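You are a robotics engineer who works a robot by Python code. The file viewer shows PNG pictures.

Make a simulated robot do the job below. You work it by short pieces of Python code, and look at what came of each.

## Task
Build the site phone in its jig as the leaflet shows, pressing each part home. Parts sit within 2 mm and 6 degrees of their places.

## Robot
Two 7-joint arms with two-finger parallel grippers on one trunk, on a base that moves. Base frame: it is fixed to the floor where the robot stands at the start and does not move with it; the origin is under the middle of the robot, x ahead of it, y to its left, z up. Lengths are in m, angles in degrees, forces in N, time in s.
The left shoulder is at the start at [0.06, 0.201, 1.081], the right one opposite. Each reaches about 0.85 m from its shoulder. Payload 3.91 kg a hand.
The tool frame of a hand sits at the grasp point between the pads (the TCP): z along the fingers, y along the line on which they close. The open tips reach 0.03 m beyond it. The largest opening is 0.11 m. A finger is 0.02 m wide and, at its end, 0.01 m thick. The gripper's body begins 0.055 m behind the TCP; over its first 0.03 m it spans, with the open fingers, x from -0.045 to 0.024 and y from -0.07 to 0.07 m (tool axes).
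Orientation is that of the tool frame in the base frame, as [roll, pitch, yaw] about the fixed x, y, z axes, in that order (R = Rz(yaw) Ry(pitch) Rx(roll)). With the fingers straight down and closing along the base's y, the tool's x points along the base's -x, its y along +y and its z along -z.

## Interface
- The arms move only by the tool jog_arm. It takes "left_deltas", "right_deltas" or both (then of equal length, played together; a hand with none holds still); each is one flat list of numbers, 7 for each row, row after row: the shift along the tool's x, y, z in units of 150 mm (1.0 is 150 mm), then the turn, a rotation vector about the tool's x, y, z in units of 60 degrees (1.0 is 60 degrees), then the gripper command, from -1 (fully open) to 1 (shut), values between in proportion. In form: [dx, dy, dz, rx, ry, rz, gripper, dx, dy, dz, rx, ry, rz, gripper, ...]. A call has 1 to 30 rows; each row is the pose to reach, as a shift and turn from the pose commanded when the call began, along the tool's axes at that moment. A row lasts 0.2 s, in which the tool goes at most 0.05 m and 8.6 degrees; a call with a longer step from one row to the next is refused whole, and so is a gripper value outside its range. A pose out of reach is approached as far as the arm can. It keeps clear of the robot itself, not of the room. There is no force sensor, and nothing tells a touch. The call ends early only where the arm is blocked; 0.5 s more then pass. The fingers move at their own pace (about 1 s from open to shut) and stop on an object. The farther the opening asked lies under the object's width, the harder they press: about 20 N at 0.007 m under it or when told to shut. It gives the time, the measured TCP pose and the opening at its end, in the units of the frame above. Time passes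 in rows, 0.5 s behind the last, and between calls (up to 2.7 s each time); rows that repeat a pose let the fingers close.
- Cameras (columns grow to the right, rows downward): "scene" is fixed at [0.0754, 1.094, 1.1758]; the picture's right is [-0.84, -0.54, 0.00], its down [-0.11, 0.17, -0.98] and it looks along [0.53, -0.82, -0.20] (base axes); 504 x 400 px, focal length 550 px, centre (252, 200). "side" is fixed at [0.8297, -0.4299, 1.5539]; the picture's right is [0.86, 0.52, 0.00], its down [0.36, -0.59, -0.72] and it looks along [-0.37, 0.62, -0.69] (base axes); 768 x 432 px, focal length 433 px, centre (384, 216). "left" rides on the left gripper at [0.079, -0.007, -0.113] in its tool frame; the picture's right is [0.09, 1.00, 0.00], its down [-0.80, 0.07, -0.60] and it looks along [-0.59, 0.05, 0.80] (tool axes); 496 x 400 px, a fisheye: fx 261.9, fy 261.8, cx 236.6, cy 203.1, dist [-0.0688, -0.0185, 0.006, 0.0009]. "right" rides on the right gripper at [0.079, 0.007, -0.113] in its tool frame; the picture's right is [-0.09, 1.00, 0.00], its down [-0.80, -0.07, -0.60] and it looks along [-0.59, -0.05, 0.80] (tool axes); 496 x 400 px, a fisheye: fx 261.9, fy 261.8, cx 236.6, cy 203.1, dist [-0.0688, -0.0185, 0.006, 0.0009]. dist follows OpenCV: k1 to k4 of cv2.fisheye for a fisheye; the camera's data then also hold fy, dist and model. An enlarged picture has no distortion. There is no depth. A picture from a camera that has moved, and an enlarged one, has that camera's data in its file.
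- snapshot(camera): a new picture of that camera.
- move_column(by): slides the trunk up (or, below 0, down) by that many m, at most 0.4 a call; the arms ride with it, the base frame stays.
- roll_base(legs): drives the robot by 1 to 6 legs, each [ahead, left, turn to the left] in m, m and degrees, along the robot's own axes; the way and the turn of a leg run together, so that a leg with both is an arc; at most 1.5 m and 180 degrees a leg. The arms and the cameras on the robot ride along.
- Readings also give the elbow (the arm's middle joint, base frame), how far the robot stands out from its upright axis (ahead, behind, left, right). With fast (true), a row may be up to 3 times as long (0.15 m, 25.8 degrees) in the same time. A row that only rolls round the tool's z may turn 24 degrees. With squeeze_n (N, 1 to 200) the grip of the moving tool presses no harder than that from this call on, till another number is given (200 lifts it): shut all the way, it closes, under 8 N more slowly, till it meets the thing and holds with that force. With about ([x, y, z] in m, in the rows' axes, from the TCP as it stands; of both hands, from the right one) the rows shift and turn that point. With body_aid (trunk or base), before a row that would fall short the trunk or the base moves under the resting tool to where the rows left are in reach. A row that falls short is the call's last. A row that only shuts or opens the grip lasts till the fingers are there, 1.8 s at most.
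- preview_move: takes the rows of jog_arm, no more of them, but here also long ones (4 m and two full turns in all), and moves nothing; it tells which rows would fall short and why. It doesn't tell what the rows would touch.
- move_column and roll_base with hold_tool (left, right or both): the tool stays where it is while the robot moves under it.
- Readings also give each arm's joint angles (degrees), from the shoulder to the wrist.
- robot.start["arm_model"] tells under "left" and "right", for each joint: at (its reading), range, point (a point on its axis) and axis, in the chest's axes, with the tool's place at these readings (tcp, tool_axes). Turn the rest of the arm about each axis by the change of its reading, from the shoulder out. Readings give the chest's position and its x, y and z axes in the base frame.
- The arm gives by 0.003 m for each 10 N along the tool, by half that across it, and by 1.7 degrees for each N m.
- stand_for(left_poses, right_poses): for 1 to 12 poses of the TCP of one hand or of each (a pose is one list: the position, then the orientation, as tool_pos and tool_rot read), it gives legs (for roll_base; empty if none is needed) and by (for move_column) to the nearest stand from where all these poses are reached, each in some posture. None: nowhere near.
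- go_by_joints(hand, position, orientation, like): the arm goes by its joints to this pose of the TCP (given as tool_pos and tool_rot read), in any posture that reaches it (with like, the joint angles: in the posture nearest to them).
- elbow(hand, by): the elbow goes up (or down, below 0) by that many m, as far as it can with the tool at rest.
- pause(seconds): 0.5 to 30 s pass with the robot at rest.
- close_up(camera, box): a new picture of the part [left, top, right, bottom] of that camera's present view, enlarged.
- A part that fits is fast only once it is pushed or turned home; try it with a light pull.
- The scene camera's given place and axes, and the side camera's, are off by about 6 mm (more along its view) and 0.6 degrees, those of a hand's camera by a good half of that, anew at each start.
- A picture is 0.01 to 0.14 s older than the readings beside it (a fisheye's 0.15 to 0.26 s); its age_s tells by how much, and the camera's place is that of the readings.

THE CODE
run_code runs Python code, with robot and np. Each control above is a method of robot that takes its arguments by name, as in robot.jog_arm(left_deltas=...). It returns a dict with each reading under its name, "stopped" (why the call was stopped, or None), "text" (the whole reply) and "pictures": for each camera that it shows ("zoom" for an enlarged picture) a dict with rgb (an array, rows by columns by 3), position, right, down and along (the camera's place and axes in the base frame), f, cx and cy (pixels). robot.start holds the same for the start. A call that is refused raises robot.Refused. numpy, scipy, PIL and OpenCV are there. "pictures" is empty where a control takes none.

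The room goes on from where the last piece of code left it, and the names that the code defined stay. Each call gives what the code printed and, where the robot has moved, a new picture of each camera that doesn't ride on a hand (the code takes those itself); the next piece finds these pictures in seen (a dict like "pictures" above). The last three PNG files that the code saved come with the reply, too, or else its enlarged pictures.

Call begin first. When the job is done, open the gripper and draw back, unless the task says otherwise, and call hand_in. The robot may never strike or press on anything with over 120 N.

Request:
begin()

```text
The code runs in /workdir/runs/start0.
time: 0.0
left_tool_pos: [0.3962, 0.2032, 1.128]
left_tool_rot: [-179.9, -0.1, -179.9]
left_grip_width: 0.11
left_joint angles: [-11.0, 8.3, 3.6, 99.7, -20.4, 78.1, 19.9]
left_elbow: [0.1084, 0.3061, 1.3972]
right_tool_pos: [0.369, -0.0765, 1.1231]
right_tool_rot: [-180.0, -0.1, -180.0]
right_grip_width: 0.1101
right_joint angles: [-29.4, 15.1, 4.7, 101.0, -18.3, 76.2, 40.3]
right_elbow: [0.138, -0.2723, 1.4006]
trunk travel left (down, up): [-0.525, 0.065]
robot x, y, heading: [0.0008, 0.0015, -0.1]
stands out: [0.444, 0.287, 0.378, 0.344]
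chest position: [0.0007, 0.0003, 1.081]
chest axes: [[1.0, 0.0, -0.0014], [0.0, 1.0, -0.0003], [0.0014, 0.0003, 1.0]]
at 0 s; pictures: scene, side
```

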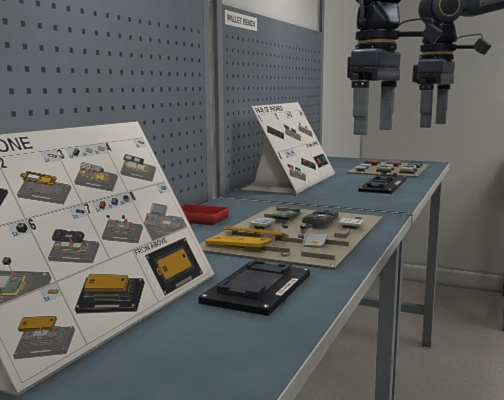

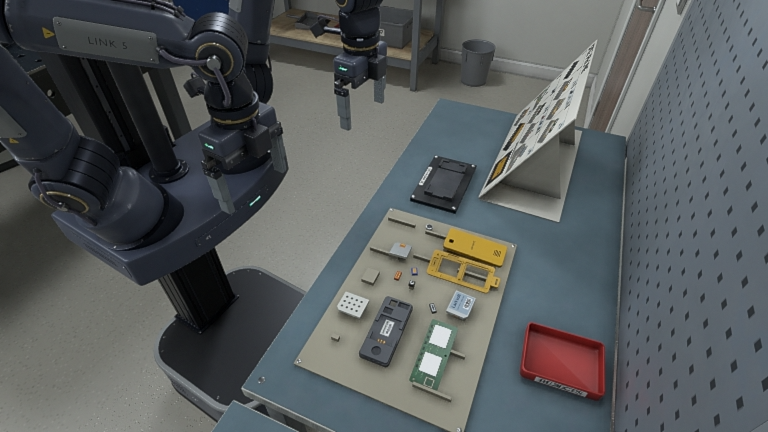

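```python
from PIL import Image
import cv2, os
def save(p,name):
    Image.fromarray(np.asarray(p['rgb']).astype(np.uint8)).save(name)
print(robot.start.keys())
print(robot.start['arm_model'])
r=robot.close_up(camera='scene',box=[0,115,215,400]); print(r['text']); save(r['pictures']['zoom'],'a.png')
print({k:v for k,v in r['pictures']['zoom'].items() if k!='rgb'}, r['pictures']['zoom']['rgb'].shape)
r=robot.close_up(camera='side',box=[290,190,530,432]); save(r['pictures']['zoom'],'b.png')
r=robot.snapshot(camera='left'); save(r['pictures']['left'],'c.png')
print({k:v for k,v in r['pictures']['left'].items() if k!='rgb'})
```

```text
dict_keys(['stopped', 'text', 'time', 'left_tool_pos', 'left_tool_rot', 'left_grip_width', 'left_joint angles', 'left_elbow', 'right_tool_pos', 'right_tool_rot', 'right_grip_width', 'right_joint angles', 'right_elbow', 'trunk travel left (down, up)', 'robot x, y, heading', 'stands out', 'chest position', 'chest axes', 'pictures', 'arm_model'])
{'left': {'at': [-11.0, 8.27, 3.62, 99.67, -20.36, 78.09, 19.9], 'range': [[-129.0, 129.0], [-84.0, 118.0], [-147.0, 147.0], [2.0, 152.0], [-164.0, 164.0], [-115.0, 115.0], [-172.0, 172.0]], 'point': [[0.0587, 0.146, -0.1508], [0.0585, 0.2011, 0.0004], [0.0727, 0.2329, 0.0956], [0.1058, 0.307, 0.3178], [0.1977, 0.2738, 0.2974], [0.393, 0.2031, 0.2539], [0.3931, 0.2031, 0.1839]], 'axis': [[-0.0013, 0.3426, 0.9395], [0.1912, 0.9222, -0.3361], [-0.1399, -0.3133, -0.9393], [0.2522, 0.9061, -0.3398], [-0.9204, 0.333, 0.2049], [0.3404, 0.9403, 0.0008], [-0.0018, -0.0002, 1.0]], 'slides': [False, False, False, False, False, False, False], 'tcp': [0.3934, 0.2032, 0.0489], 'tool_axes': [[-1.0, 0.0, -0.0018], [0.0, 1.0, 0.0002], [0.0018, 0.0002, -1.0]]}, 'right': {'at': [-29.41, 15.11, 4.66, 100.98, -18.28, 76.22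, 40.33], 'range': [[-129.0, 129.0], [-84.0, 118.0], [-147.0, 147.0], [2.0, 152.0], [-164.0, 164.0], [-115.0, 115.0], [-172.0, 172.0]], 'point': [[0.0587, -0.1465, -0.1509], [0.0585, -0.2017, 0.0002], [0.0814, -0.2231, 0.0967], [0.1348, -0.273, 0.3217], [0.2088, -0.2103, 0.2981], [0.366, -0.0769, 0.2479], [0.3661, -0.0769, 0.1779]], 'axis': [[0.0013, 0.3432, -0.9393], [-0.4914, 0.8183, 0.2983], [0.2258, -0.2111, 0.951], [-0.5582, 0.7721, 0.3039], [0.7408, 0.6287, -0.2367], [-0.6473, 0.7623, -0.0009], [0.0018, 0.0003, -1.0]], 'slides': [False, False, False, False, False, False, False], 'tcp': [0.3663, -0.0768, 0.0429], 'tool_axes': [[-1.0, 0.0, -0.0018], [0.0, 1.0, 0.0003], [0.0018, 0.0003, -1.0]]}}
1.40 times; it has an f, cx and cy of its own
{'position': array([0.0754, 1.094 , 1.1758]), 'right': array([-0.8406, -0.5417,  0.    ]), 'down': array([-0.1107,  0.1718, -0.9789]), 'along': array([ 0.5303, -0.8228, -0.2044]), 'f': 771.2, 'cx': 353.7, 'cy': 119.3, 'age_s': 0.049} (400, 504, 3)
{'position': array([0.3173, 0.1958, 1.2415]), 'right': array([-8.89e-02,  9.96e-01,  4.00e-04]), 'down': array([0.8017, 0.0712, 0.5935]), 'along': array([ 0.5911,  0.0531, -0.8048]), 'f': 261.9, 'cx': 236.6, 'cy': 203.1, 'fy': 261.8, 'dist': array([-0.0688, -0.0185,  0.006 ,  0.0009]), 'model': 'fisheye', 'age_s': 0.179}
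at 0 s; pictures: a.png, b.png, c.png
```

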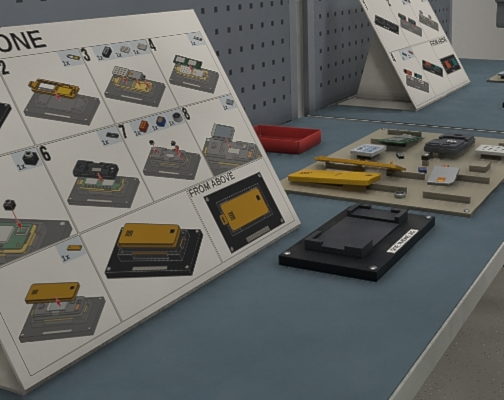

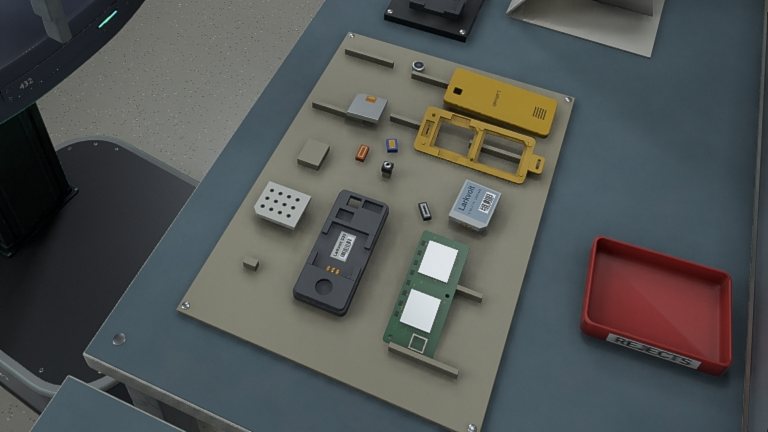

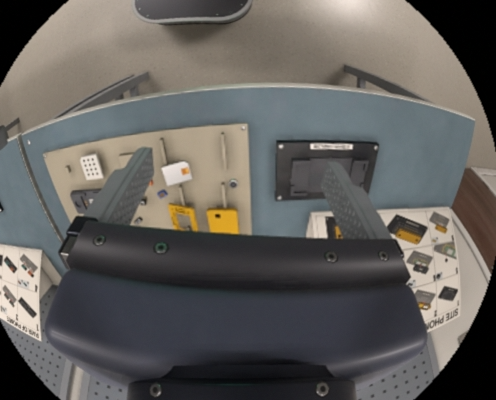

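```python
from scipy.spatial.transform import Rotation as Ro
np.set_printoptions(precision=4,suppress=True,linewidth=160)
def ray(p,u,v):
    x=(u-p['cx'])/p['f']; y=(v-p['cy'])/p.get('fy',p['f'])
    if p.get('model')=='fisheye':
        q=cv2.fisheye.undistortPoints(np.array([[[x,y]]],float),np.eye(3),np.array(p['dist'],float))[0,0]
        x,y=q
    d=np.array(p['right'])*x+np.array(p['down'])*y+np.array(p['along'])
    return np.array(p['position'],float),d/np.linalg.norm(d)
def proj(p,P):
    P=np.atleast_2d(np.array(P,float))-np.array(p['position'])
    X=P@np.array(p['right']);Y=P@np.array(p['down']);Z=P@np.array(p['along'])
    if p.get('model')=='fisheye':
        r=np.hypot(X,Y); th=np.arctan2(r,Z); k=p['dist']
        td=th*(1+k[0]*th**2+k[1]*th**4+k[2]*th**6+k[3]*th**8)
        x=X/np.maximum(r,1e-12)*td;y=Y/np.maximum(r,1e-12)*td
    else: x=X/Z;y=Y/Z
    return np.stack([x*p['f']+p['cx'],y*p.get('fy',p['f'])+p['cy']],1)
def onz(p,u,v,z):
    o,d=ray(p,u,v); return o+d*(z-o[2])/d[2]
def tri(obs):
    A=np.zeros((3,3));b=np.zeros(3);rs=[]
    for p,u,v in obs:
        o,d=ray(p,u,v);M=np.eye(3)-np.outer(d,d);A+=M;b+=M@o;rs.append((o,d))
    X=np.linalg.solve(A,b)
    return X,[round(float(np.linalg.norm(np.cross(X-o,d)))*1000,2) for o,d in rs]
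sc=robot.start['pictures']['scene'];sd=robot.start['pictures']['side'];lf=r['pictures']['left']
print('jig near-left',tri([(sc,264,306),(sd,433,157),(lf,376,146)]))
print('jig near-right',tri([(sc,307,270),(sd,413,196),(lf,280,145)]))
print('jig far-right',tri([(sd,453,208),(lf,280,197)]))
print('tray corner',tri([(sd,391,211),(lf,245,128),(sc,334,267)]))
print('leaflet bottom',tri([(sd,479,197),(lf,311,212),(sc,214,276)]))
print('leaflet top',tri([(sd,577,118),(sc,139,122)]))
for q in [(596,41),(498,163),(562,221),(440,99),(244,390),(297,362),(458,429),(516,245)]: print(q,onz(sd,*q,0.9))
```

```text
jig near-left (array([0.4535, 0.4582, 0.8633]), [9.87, 5.27, 5.07])
jig near-right (array([0.4799, 0.2832, 0.8638]), [4.67, 2.56, 6.02])
jig far-right (array([0.5782, 0.2989, 0.8606]), [1.78, 1.78])
tray corner (array([0.4575, 0.2219, 0.8556]), [1.97, 2.41, 4.26])
leaflet bottom (array([0.615 , 0.3728, 0.8539]), [3.16, 5.02, 2.6])
leaflet top (array([0.767 , 0.3881, 1.1145]), [2.07, 2.07])
(596, 41) [0.6654 1.3987 0.9   ]
(498, 163) [0.6198 0.4708 0.9   ]
(562, 221) [0.812  0.3433 0.9   ]
(440, 99) [0.3532 0.6894 0.9   ]
(244, 390) [ 0.491 -0.286  0.9  ]
(297, 362) [ 0.5312 -0.2078  0.9   ]
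(458, 429) [ 0.7965 -0.1685  0.9   ]
(516, 245) [0.75   0.2237 0.9   ]
at 0 s; pictures: none, as the robot has not moved
```

```python
S={'r':robot.start}
GR={'left':-1.0,'right':-1.0}
def upd(r):
    if 'left_tool_pos' in r: S['r']=r
    if r.get('stopped'): print('STOPPED',r['stopped'])
    return r
def pose(h):
    r=S['r']; return np.array(r[h+'_tool_pos'],float),Ro.from_euler('xyz',r[h+'_tool_rot'],degrees=True).as_matrix()
def Rdown(yaw=0,pitch=0):
    # yaw 0: tool x = -x base, closing along y ; pitch>0 leans fingers toward -tool x
    R0=np.diag([-1.,1,-1])
    return Ro.from_euler('z',yaw,degrees=True).as_matrix()@Ro.from_euler('y',-pitch,degrees=True).as_matrix()@R0
def gw(w): return float(np.clip(1-2*w/0.11,-1,1))
def mkrows(dp,dr,g,step=0.04,astep=7.5,hold=0):
    n=int(max(1,np.ceil(np.linalg.norm(dp)/step),np.ceil(np.degrees(np.linalg.norm(dr))/astep)))
    rows=[list(dp*(i/n)/0.15)+list(np.degrees(dr)*(i/n)/60)+[g] for i in range(1,n+1)]
    rows+= [rows[-1]]*hold
    return rows
def jog(h,rows,**kw):
    return upd(robot.jog_arm(**{h+'_deltas':[float(x) for r in rows for x in r]},**kw))
def goto(h,P=None,R=None,g=None,step=0.04,astep=7.5,hold=0,**kw):
    p0,R0=pose(h)
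    if P is None:P=p0
    if R is None:R=R0
    if g is not None: GR[h]=g
    dp=R0.T@(np.array(P,float)-p0); dr=Ro.from_matrix(R0.T@R).as_rotvec()
    rows=mkrows(dp,dr,GR[h],step,astep,hold)
    if len(rows)>30:
        r=jog(h,rows[:28],**kw)
        if r['stopped']: return r
        return goto(h,P,R,g,step,astep,hold,**kw)
    return jog(h,rows,**kw)
def prev(h,P,R):
    p0,R0=pose(h)
    dp=R0.T@(np.array(P,float)-p0); dr=Ro.from_matrix(R0.T@R).as_rotvec()
    rows=mkrows(dp,dr,GR[h],0.05,12)
    return robot.preview_move(**{h+'_deltas':[float(x) for r in rows for x in r]})['text']
def st(h):
    r=S['r'];print(h,r[h+'_tool_pos'],r[h+'_tool_rot'],'w',r[h+'_grip_width'],'q',r[h+'_joint angles'],'t',r['time'])
def snap(c,name=None):
    p=robot.snapshot(camera=c)['pictures'][c]
    if name: save(p,name)
    return p
def zoom(c,box,name=None):
    p=robot.close_up(camera=c,box=[int(round(b)) for b in box])['pictures']['zoom']
    if name: save(p,name)
    return p
print(prev('left',[0.52,0.58,1.13],Rdown(0,40)))
```

```text
every row is in reach
at 0 s; pictures: scene, side
```

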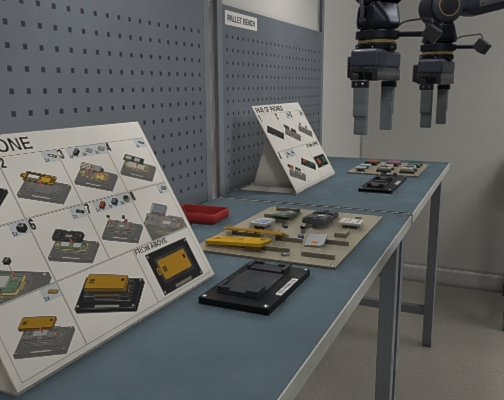

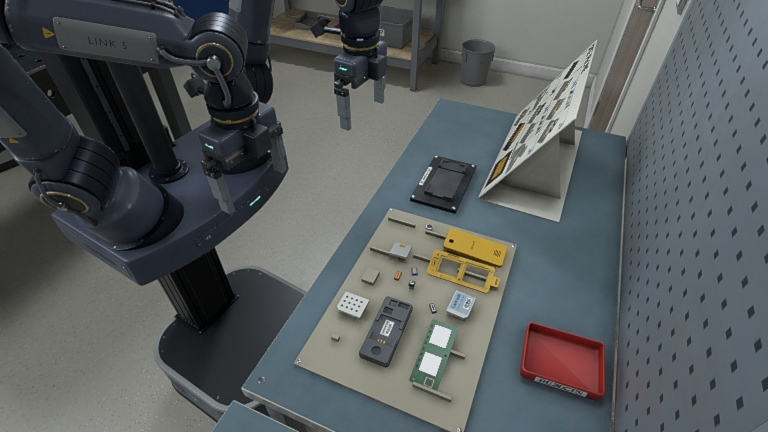

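```python
print(Rdown(0,40))
goto('left',[0.52,0.58,1.13],Rdown(0,45));st('left')
p=snap('left','a.png')
```

```text
[[-0.766   0.      0.6428]
 [ 0.      1.      0.    ]
 [-0.6428  0.     -0.766 ]]
left [0.5199, 0.5809, 1.133] [179.7, 45.0, 179.9] w 0.11 q [36.0, 19.6, -9.4, 71.2, 29.5, 46.9, -63.9] t 3.1
at 3 s; pictures: scene, side, a.png
```

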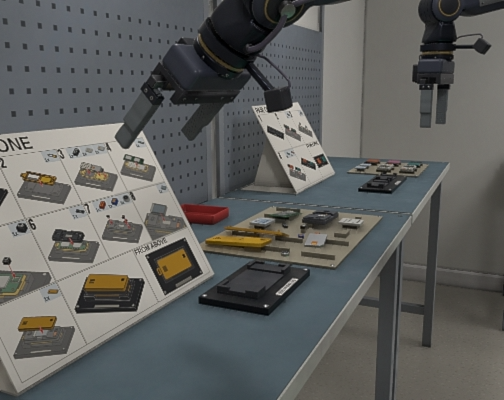

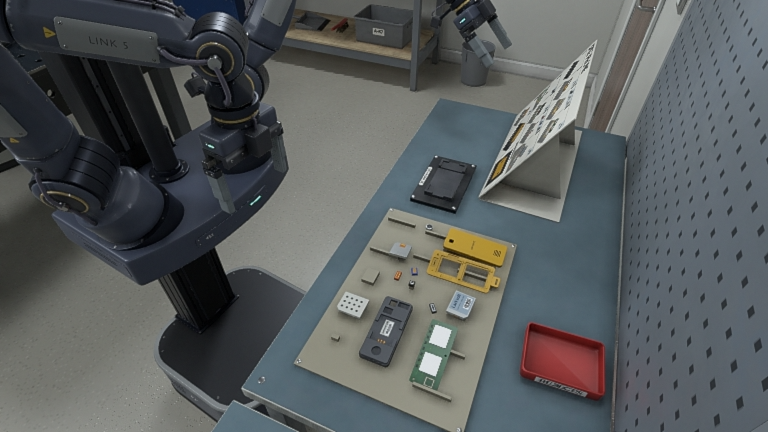

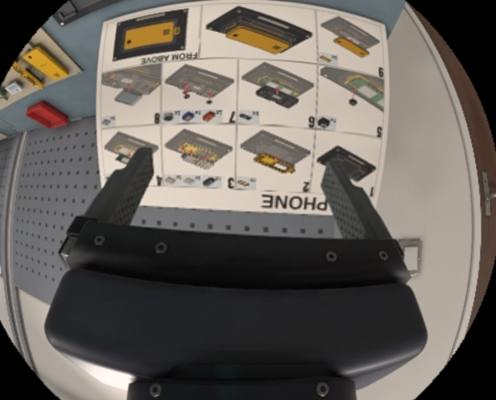

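```python
goto('left',[0.52,0.58,1.17],Rdown(0,55));st('left')
p=snap('left','a.png')
def zr(c,box,name=None,sc=1):
    p=zoom(c,box); im=Image.fromarray(np.asarray(p['rgb']).astype(np.uint8)[::-1,::-1])
    if sc!=1: im=im.resize((int(im.width*sc),int(im.height*sc)),Image.LANCZOS)
    if name: im.save(name)
    return im
zr('left',[90,0,400,200],'b.png',2)
```

```text
left [0.5204, 0.5812, 1.1678] [-179.6, 55.0, 179.9] w 0.11 q [41.1, 16.5, -4.6, 73.5, 41.1, 44.8, -73.4] t 4.0
at 4 s; pictures: scene, side, a.png, b.png
```

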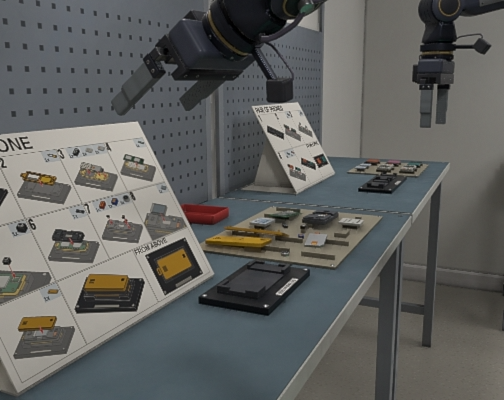

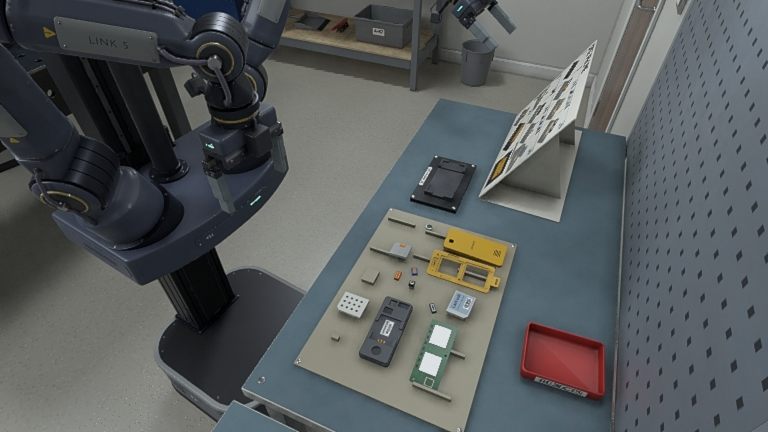

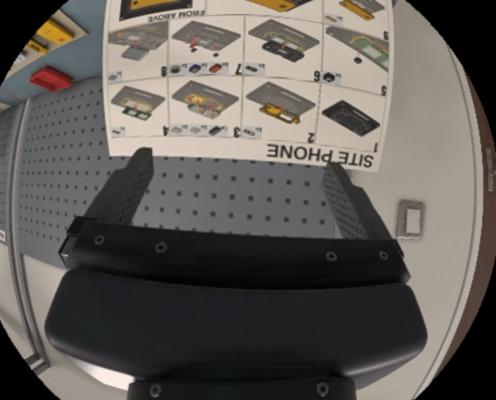

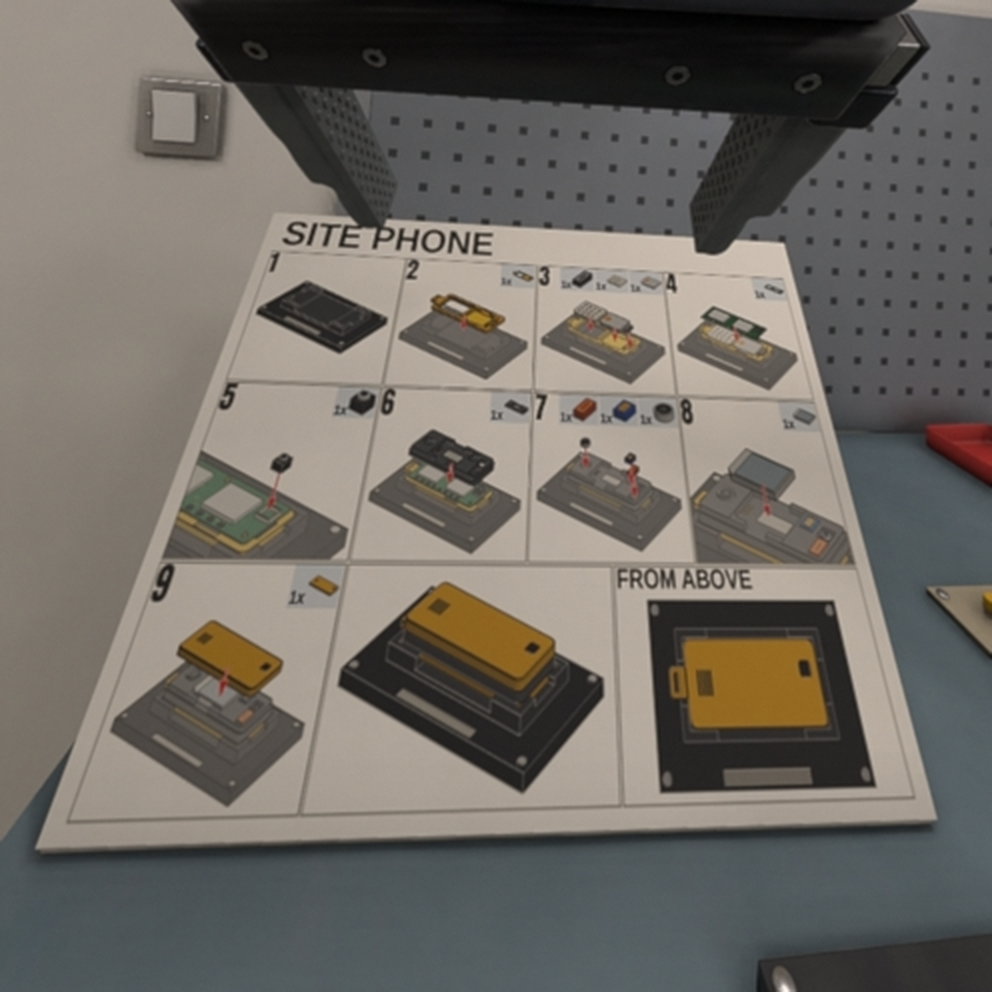

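```python
z=zoom('left',[305,75,385,150]);print({k:v for k,v in z.items() if k!='rgb'},z['rgb'].shape)
zr('left',[240,70,322,148],'a.png',2)
zr('left',[163,68,247,146],'b.png',2)
zr('left',[100,70,180,146],'c.png',2)
```

```text
{'position': array([0.3829, 0.5748, 1.1683]), 'right': array([-0.0455,  0.9962, -0.0747]), 'down': array([-0.0246,  0.0736,  0.997 ]), 'along': array([0.9987, 0.0472, 0.0211]), 'f': 1022.2, 'cx': -279.8, 'cy': 691.2, 'age_s': 0.206} (496, 496, 3)
at 4 s; pictures: a.png, b.png, c.png
```

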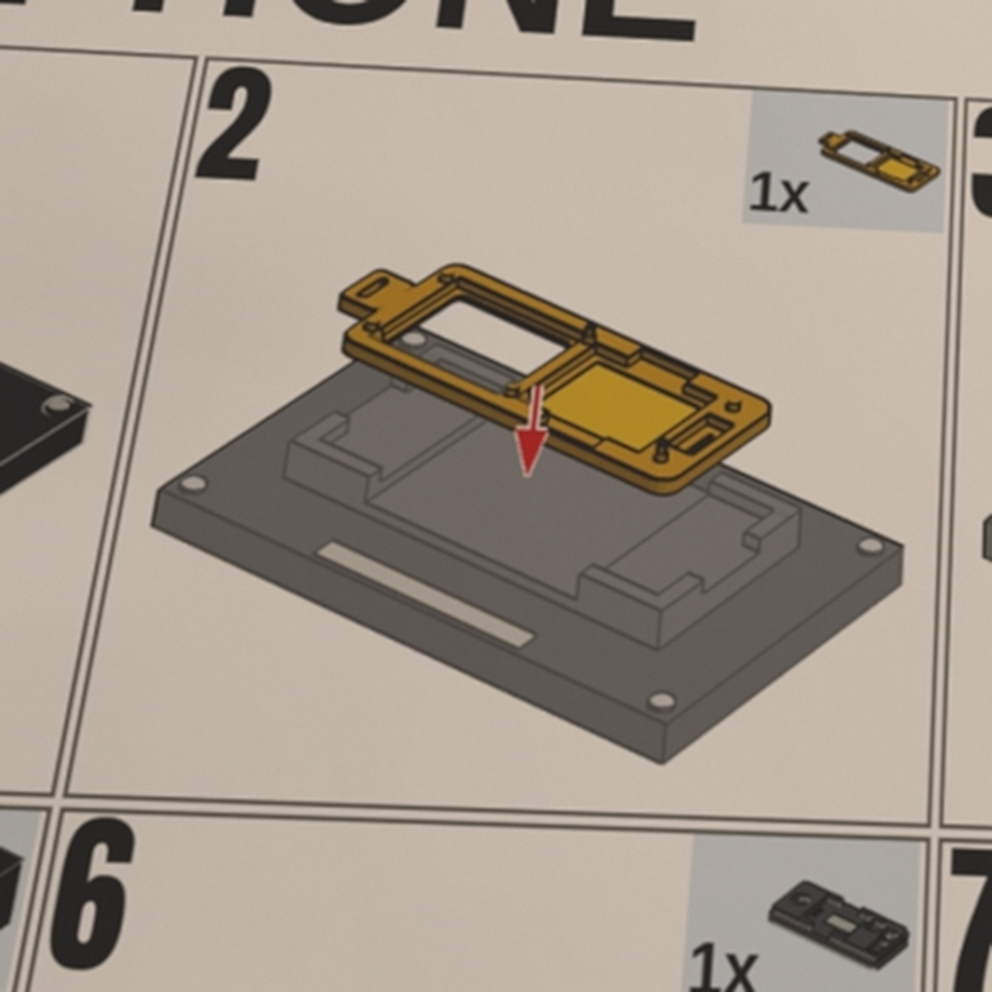

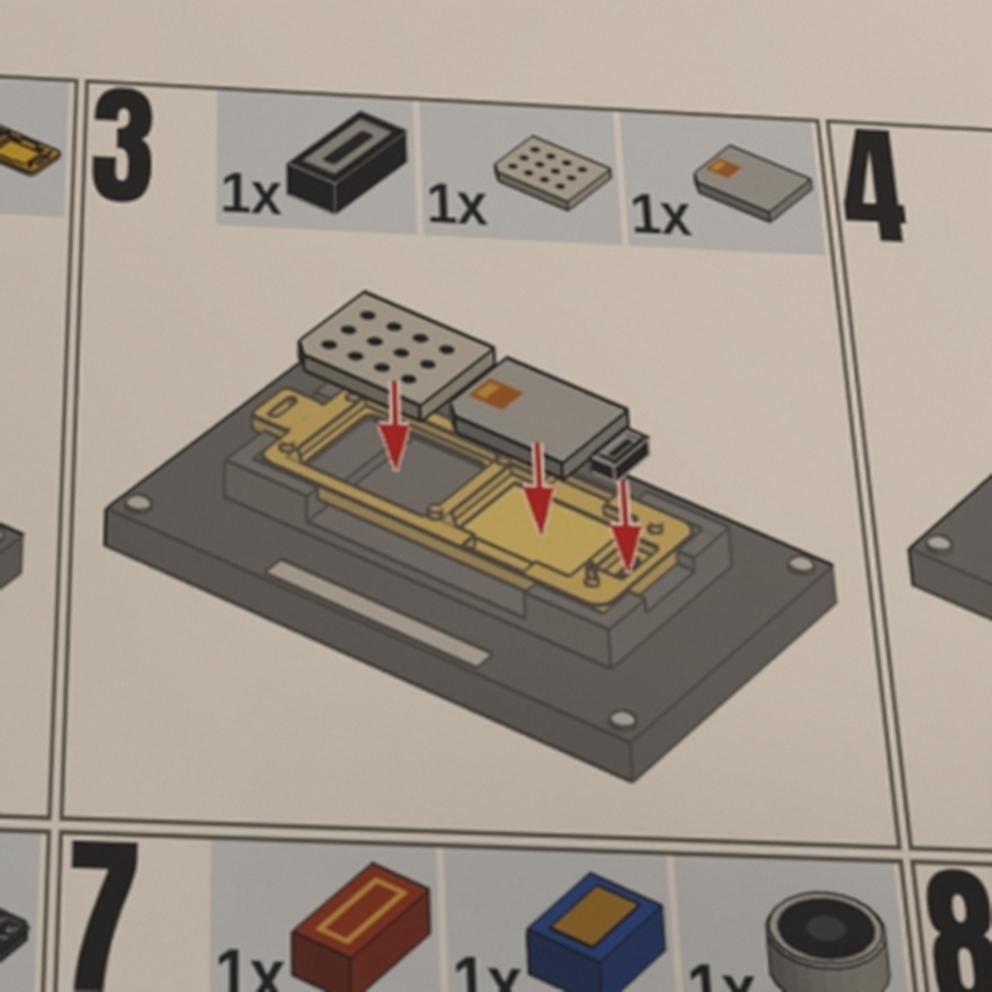

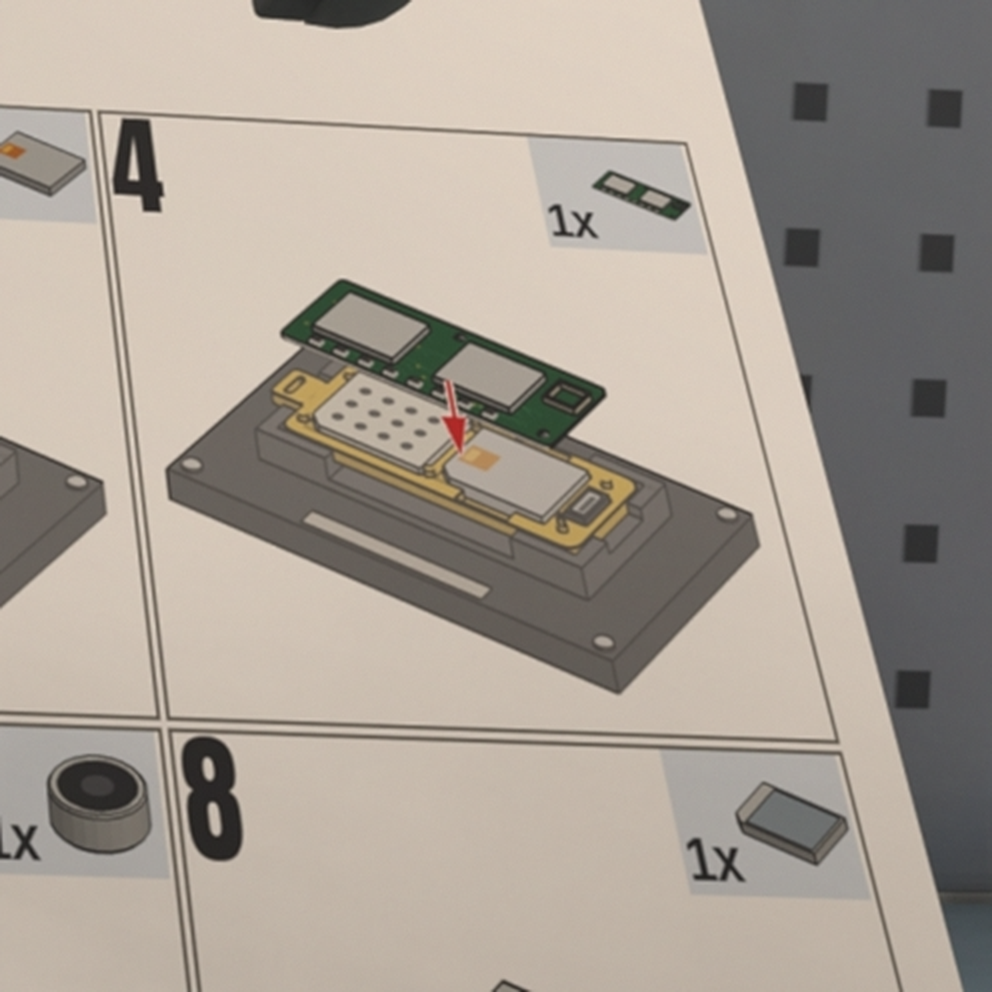

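```python
pA=snap('left'); zA=zoom('left',[90,0,400,200])
goto('left',[0.53,0.58,1.10],Rdown(0,42));st('left')
pB=snap('left'); zB=zoom('left',[80,0,400,220])
Image.fromarray(zB['rgb'][::-1,::-1]).resize((992,992),Image.LANCZOS).save('a.png')
```

```text
left [0.53, 0.5768, 1.1019] [179.9, 42.2, -179.8] w 0.11 q [35.0, 22.8, -9.8, 71.1, 27.4, 45.3, -62.3] t 4.8
at 5 s; pictures: scene, side, a.png
```

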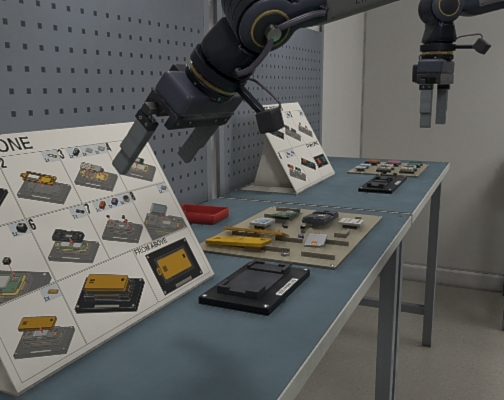

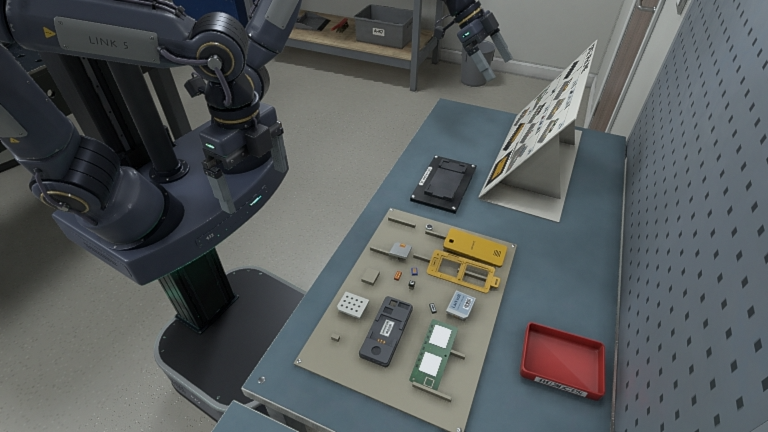

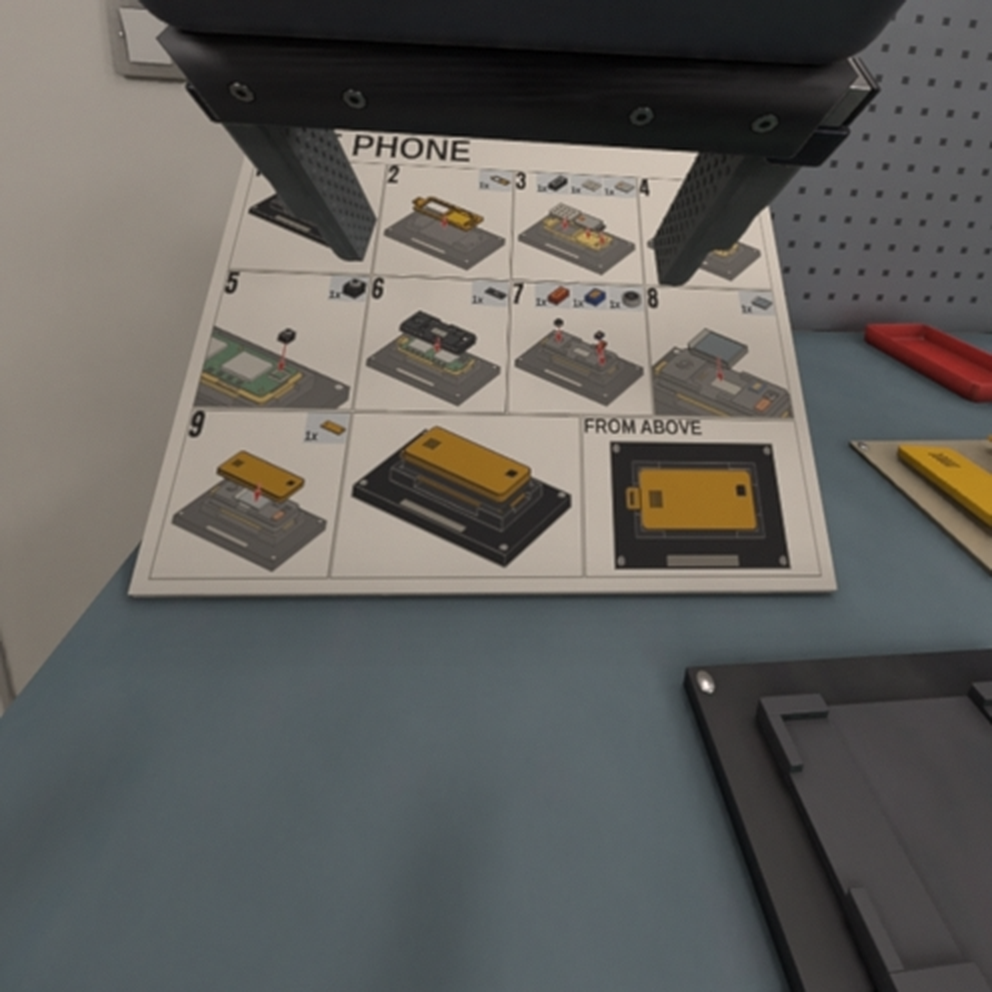

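```python
def un(u,v): return (495.75-u/2-0.5,495.75-v/2-0.5)
BL,e1=tri([(zA,*un(37,850)),(zB,*un(129,595))]);BRc,e2=tri([(zA,*un(937,821)),(zB,*un(836,590))])
M1,e3=tri([(zA,*un(537,263)),(zB,*un(515,172))])
print(BL,e1,BRc,e2,M1,e3)
LU=(BRc-BL)/np.linalg.norm(BRc-BL); LV=M1-BL; LV-=LU*(LU@LV); print(np.linalg.norm(LV)); LV/=np.linalg.norm(LV)
def ortho(p,O,U,V,w,h,res):
    # O centre ; U picture right ; V picture up
    nx,ny=int(round(w/res)),int(round(h/res))
    a,b=np.meshgrid((np.arange(nx)-nx/2)*res,(ny/2-np.arange(ny))*res)
    P=np.array(O)+a.reshape(-1,1)*np.array(U)+b.reshape(-1,1)*np.array(V)
    q=proj(p,P).astype(np.float32).reshape(ny,nx,2)
    return cv2.remap(np.ascontiguousarray(p['rgb']).astype(np.uint8),q[...,0],q[...,1],cv2.INTER_CUBIC)
def zoomat(c,pts,pad=2,p=None):
    if p is None: p=snap(c)
    q=proj(p,pts);lo=q.min(0)-pad;hi=q.max(0)+pad
    H,W=p['rgb'].shape[:2]
    lo=np.maximum(lo,0);hi=np.minimum(hi,[W,H])
    return zoom(c,[lo[0],lo[1],hi[0],hi[1]])
def leaf(u,v,w,h,name,npx=1000):
    O=BL+LU*u+LV*v
    z=zoomat('left',[O+LU*a*w/2+LV*b*h/2 for a in(-1,0,1) for b in (-1,0,1)])
    Image.fromarray(ortho(z,O,LU,LV,w,h,w/npx)).save(name)
Wd=np.linalg.norm(BRc-BL);print(Wd)
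for i,n in enumerate('abc'): leaf(Wd*(0.14+0.24*i),0.145,0.115,0.115,n+'.png')
```

```text
[0.5485 0.7594 0.886 ] [2.36, 2.36] [0.7539 0.2428 0.6728] [1.43, 1.43] [0.8256 0.5957 1.0667] [1.08, 1.08]
0.32609706224633445
0.5954184635583456
at 5 s; pictures: a.png, b.png, c.png
```

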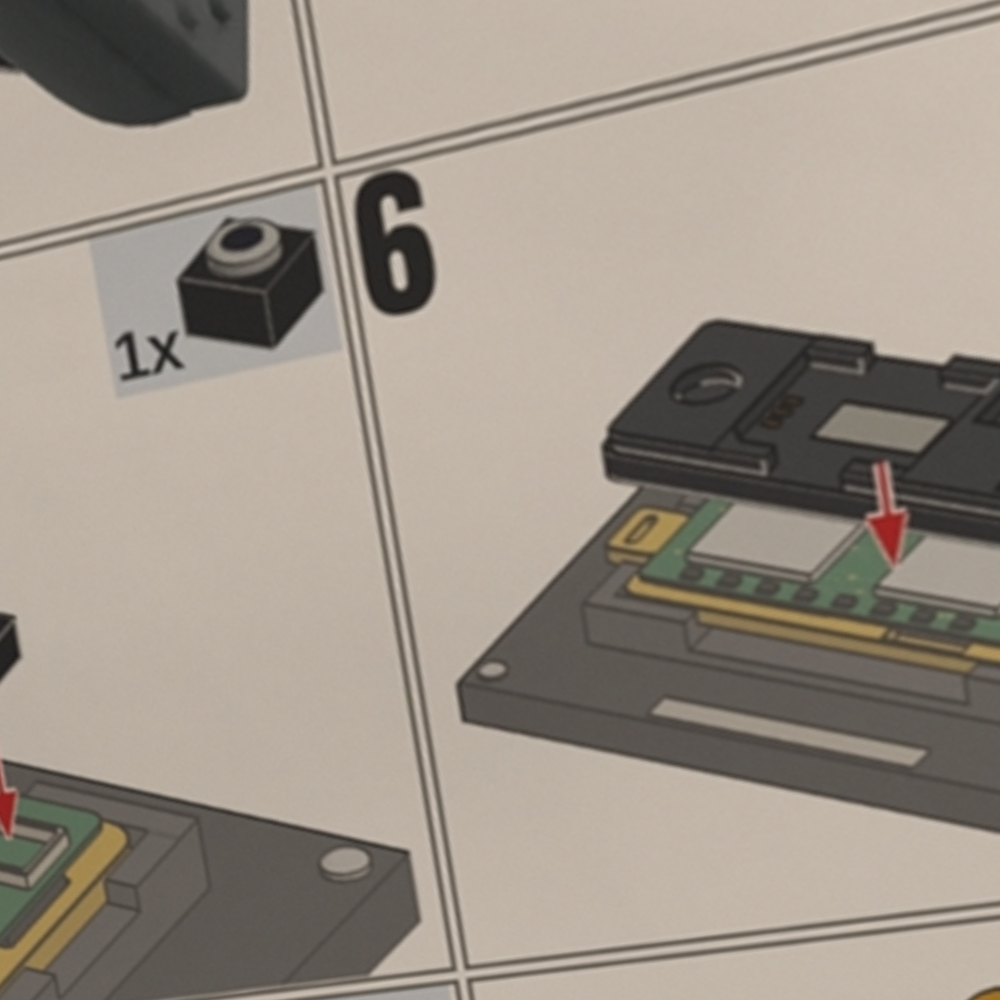

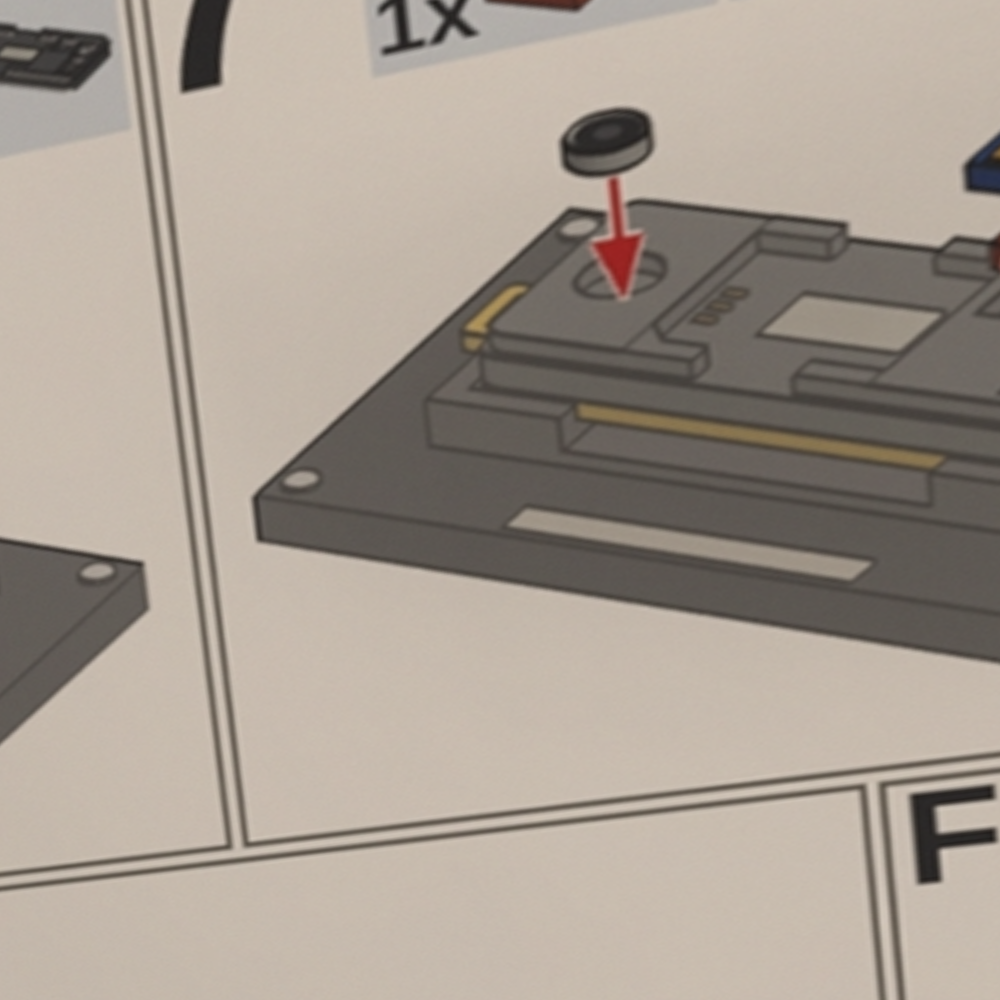

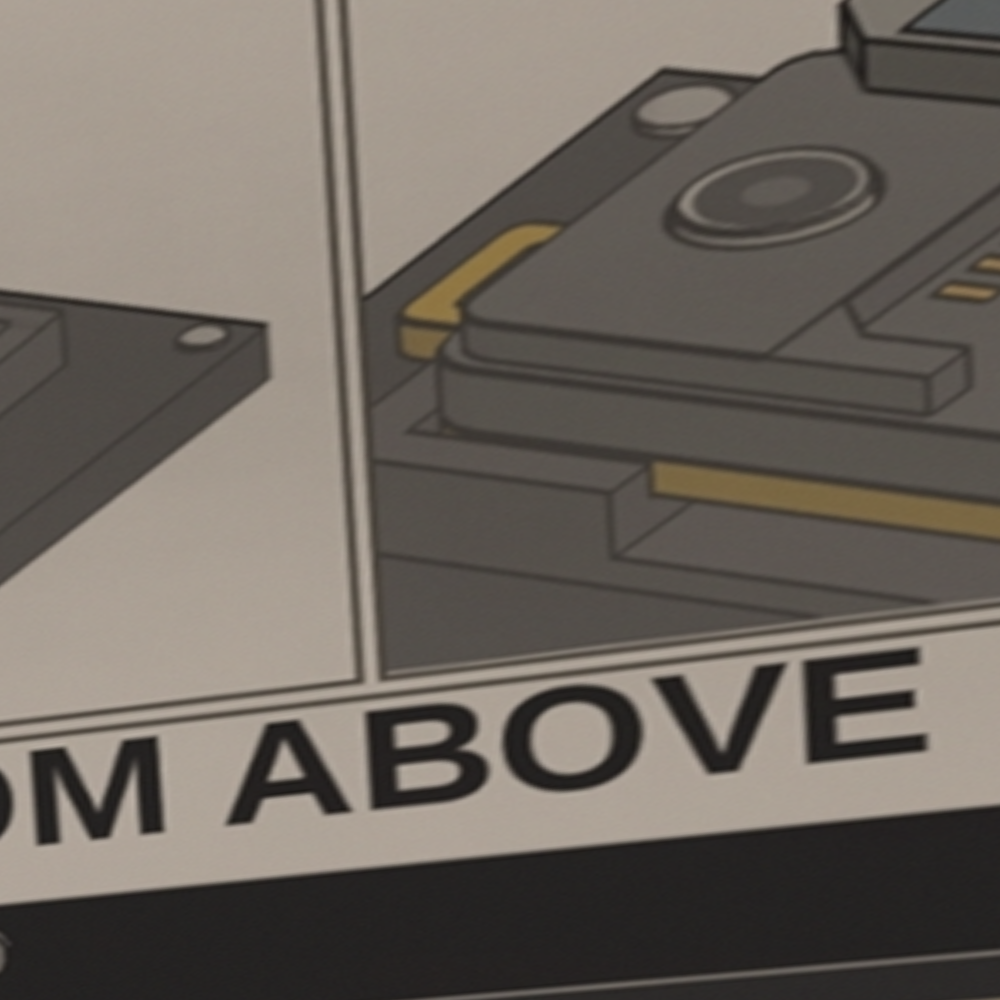

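```python
for z in (pA,zA,pB,zB): print({k:v for k,v in z.items() if k!='rgb'},z['rgb'].shape)
Image.fromarray(pB['rgb']).resize((992,800),Image.LANCZOS).save('a.png')
for q in [(129,595),(836,590),(515,172)]:
    o,d=ray(zB,*un(*q)); print(d,proj(pB,o+d)*2, onz(zB,*un(*q),0.853))
for q in [(37,850),(937,821),(537,263)]:
    o,d=ray(zA,*un(*q)); print(d,proj(pA,o+d), onz(zA,*un(*q),0.853))
```

```text
{'position': array([0.3829, 0.5748, 1.1683]), 'right': array([-0.0455,  0.9962, -0.0747]), 'down': array([-0.0246,  0.0736,  0.997 ]), 'along': array([0.9987, 0.0472, 0.0211]), 'f': 261.9, 'cx': 236.6, 'cy': 203.1, 'fy': 261.8, 'dist': array([-0.0688, -0.0185,  0.006 ,  0.0009]), 'model': 'fisheye', 'age_s': 0.206} (400, 496, 3)
{'position': array([0.3829, 0.5748, 1.1683]), 'right': array([-0.0455,  0.9962, -0.0747]), 'down': array([-0.0246,  0.0736,  0.997 ]), 'along': array([0.9987, 0.0472, 0.0211]), 'f': 218.9, 'cx': 223.2, 'cy': 418.6, 'age_s': 0.206} (496, 496, 3)
{'position': array([0.3967, 0.5708, 1.1332]), 'right': array([-0.0689,  0.996 , -0.0571]), 'down': array([0.1924, 0.0694, 0.9788]), 'along': array([ 0.9789,  0.0564, -0.1964]), 'f': 261.9, 'cx': 236.6, 'cy': 203.1, 'fy': 261.8, 'dist': array([-0.0688, -0.0185,  0.006 ,  0.0009]), 'model': 'fisheye', 'age_s': 0.206} (400, 496, 3)
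{'position': array([0.3967, 0.5708, 1.1332]), 'right': array([-0.0689,  0.996 , -0.0571]), 'down': array([0.1924, 0.0694, 0.9788]), 'along': array([ 0.9789,  0.0564, -0.1964]), 'f': 207.3, 'cx': 237.7, 'cy': 400.2, 'age_s': 0.206} (496, 496, 3)
[ 0.4328  0.5455 -0.7177] [[787.0729  77.2024]] [0.5656 0.7838 0.853 ]
[ 0.5324 -0.4914 -0.6893] [[199.5053  65.3326]] [0.6131 0.3711 0.853 ]
[ 0.9863  0.0596 -0.1535] [[473.2957 429.0479]] [2.1968 0.6796 0.853 ]
[ 0.4462  0.491  -0.7482] [[389.6373  -7.0712]] [0.5709 0.7817 0.853 ]
[ 0.5299 -0.4718 -0.7047] [[108.9332 -13.7864]] [0.62   0.3637 0.853 ]
[ 0.9738  0.0436 -0.223 ] [[240.7468 139.0906]] [1.7598 0.6364 0.853 ]
at 5 s; pictures: a.png
```

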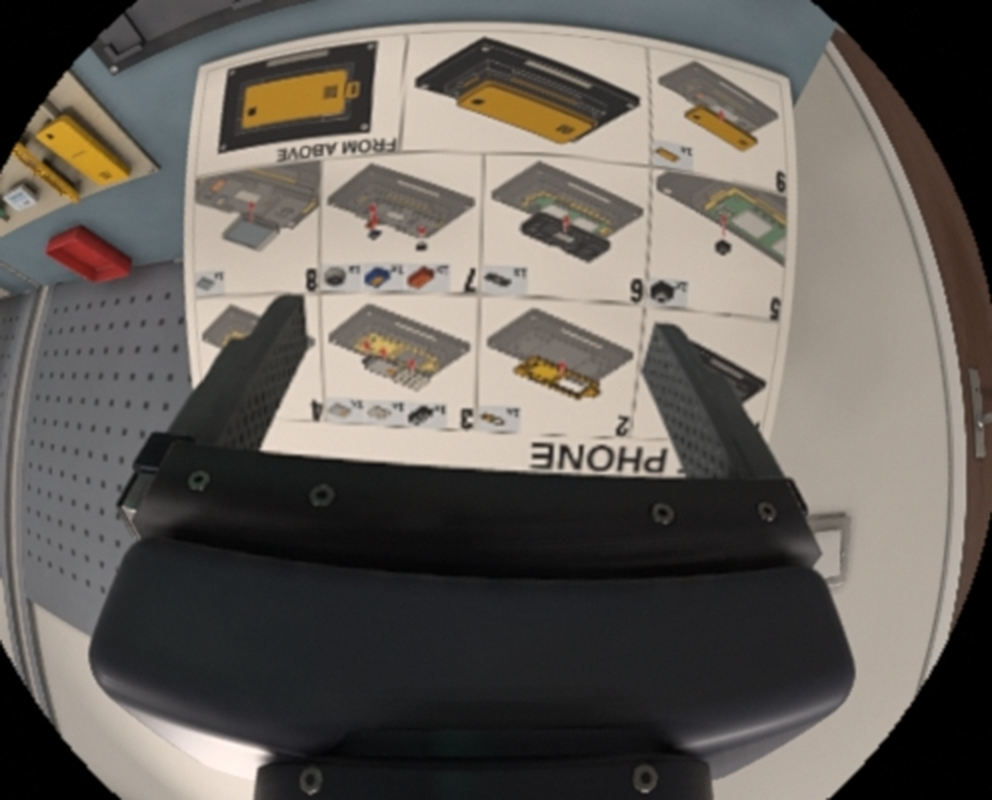

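```python
BL=np.array([0.5656,0.7838,0.853]);BRc=np.array([0.6131,0.3711,0.853])
LU=(BRc-BL)/np.linalg.norm(BRc-BL); LV=np.array([0.767,0.388,1.1145])-BL; LV-=LU*(LU@LV); print(np.linalg.norm(LV)); LV/=np.linalg.norm(LV)
Wd=np.linalg.norm(BRc-BL);print(Wd)
for i,n in enumerate('abc'): leaf(Wd*(0.14+0.24*i),0.135,0.11,0.11,n+'.png')
```

```text
0.30389540520273983
0.4154245298486839
at 5 s; pictures: a.png, b.png, c.png
```

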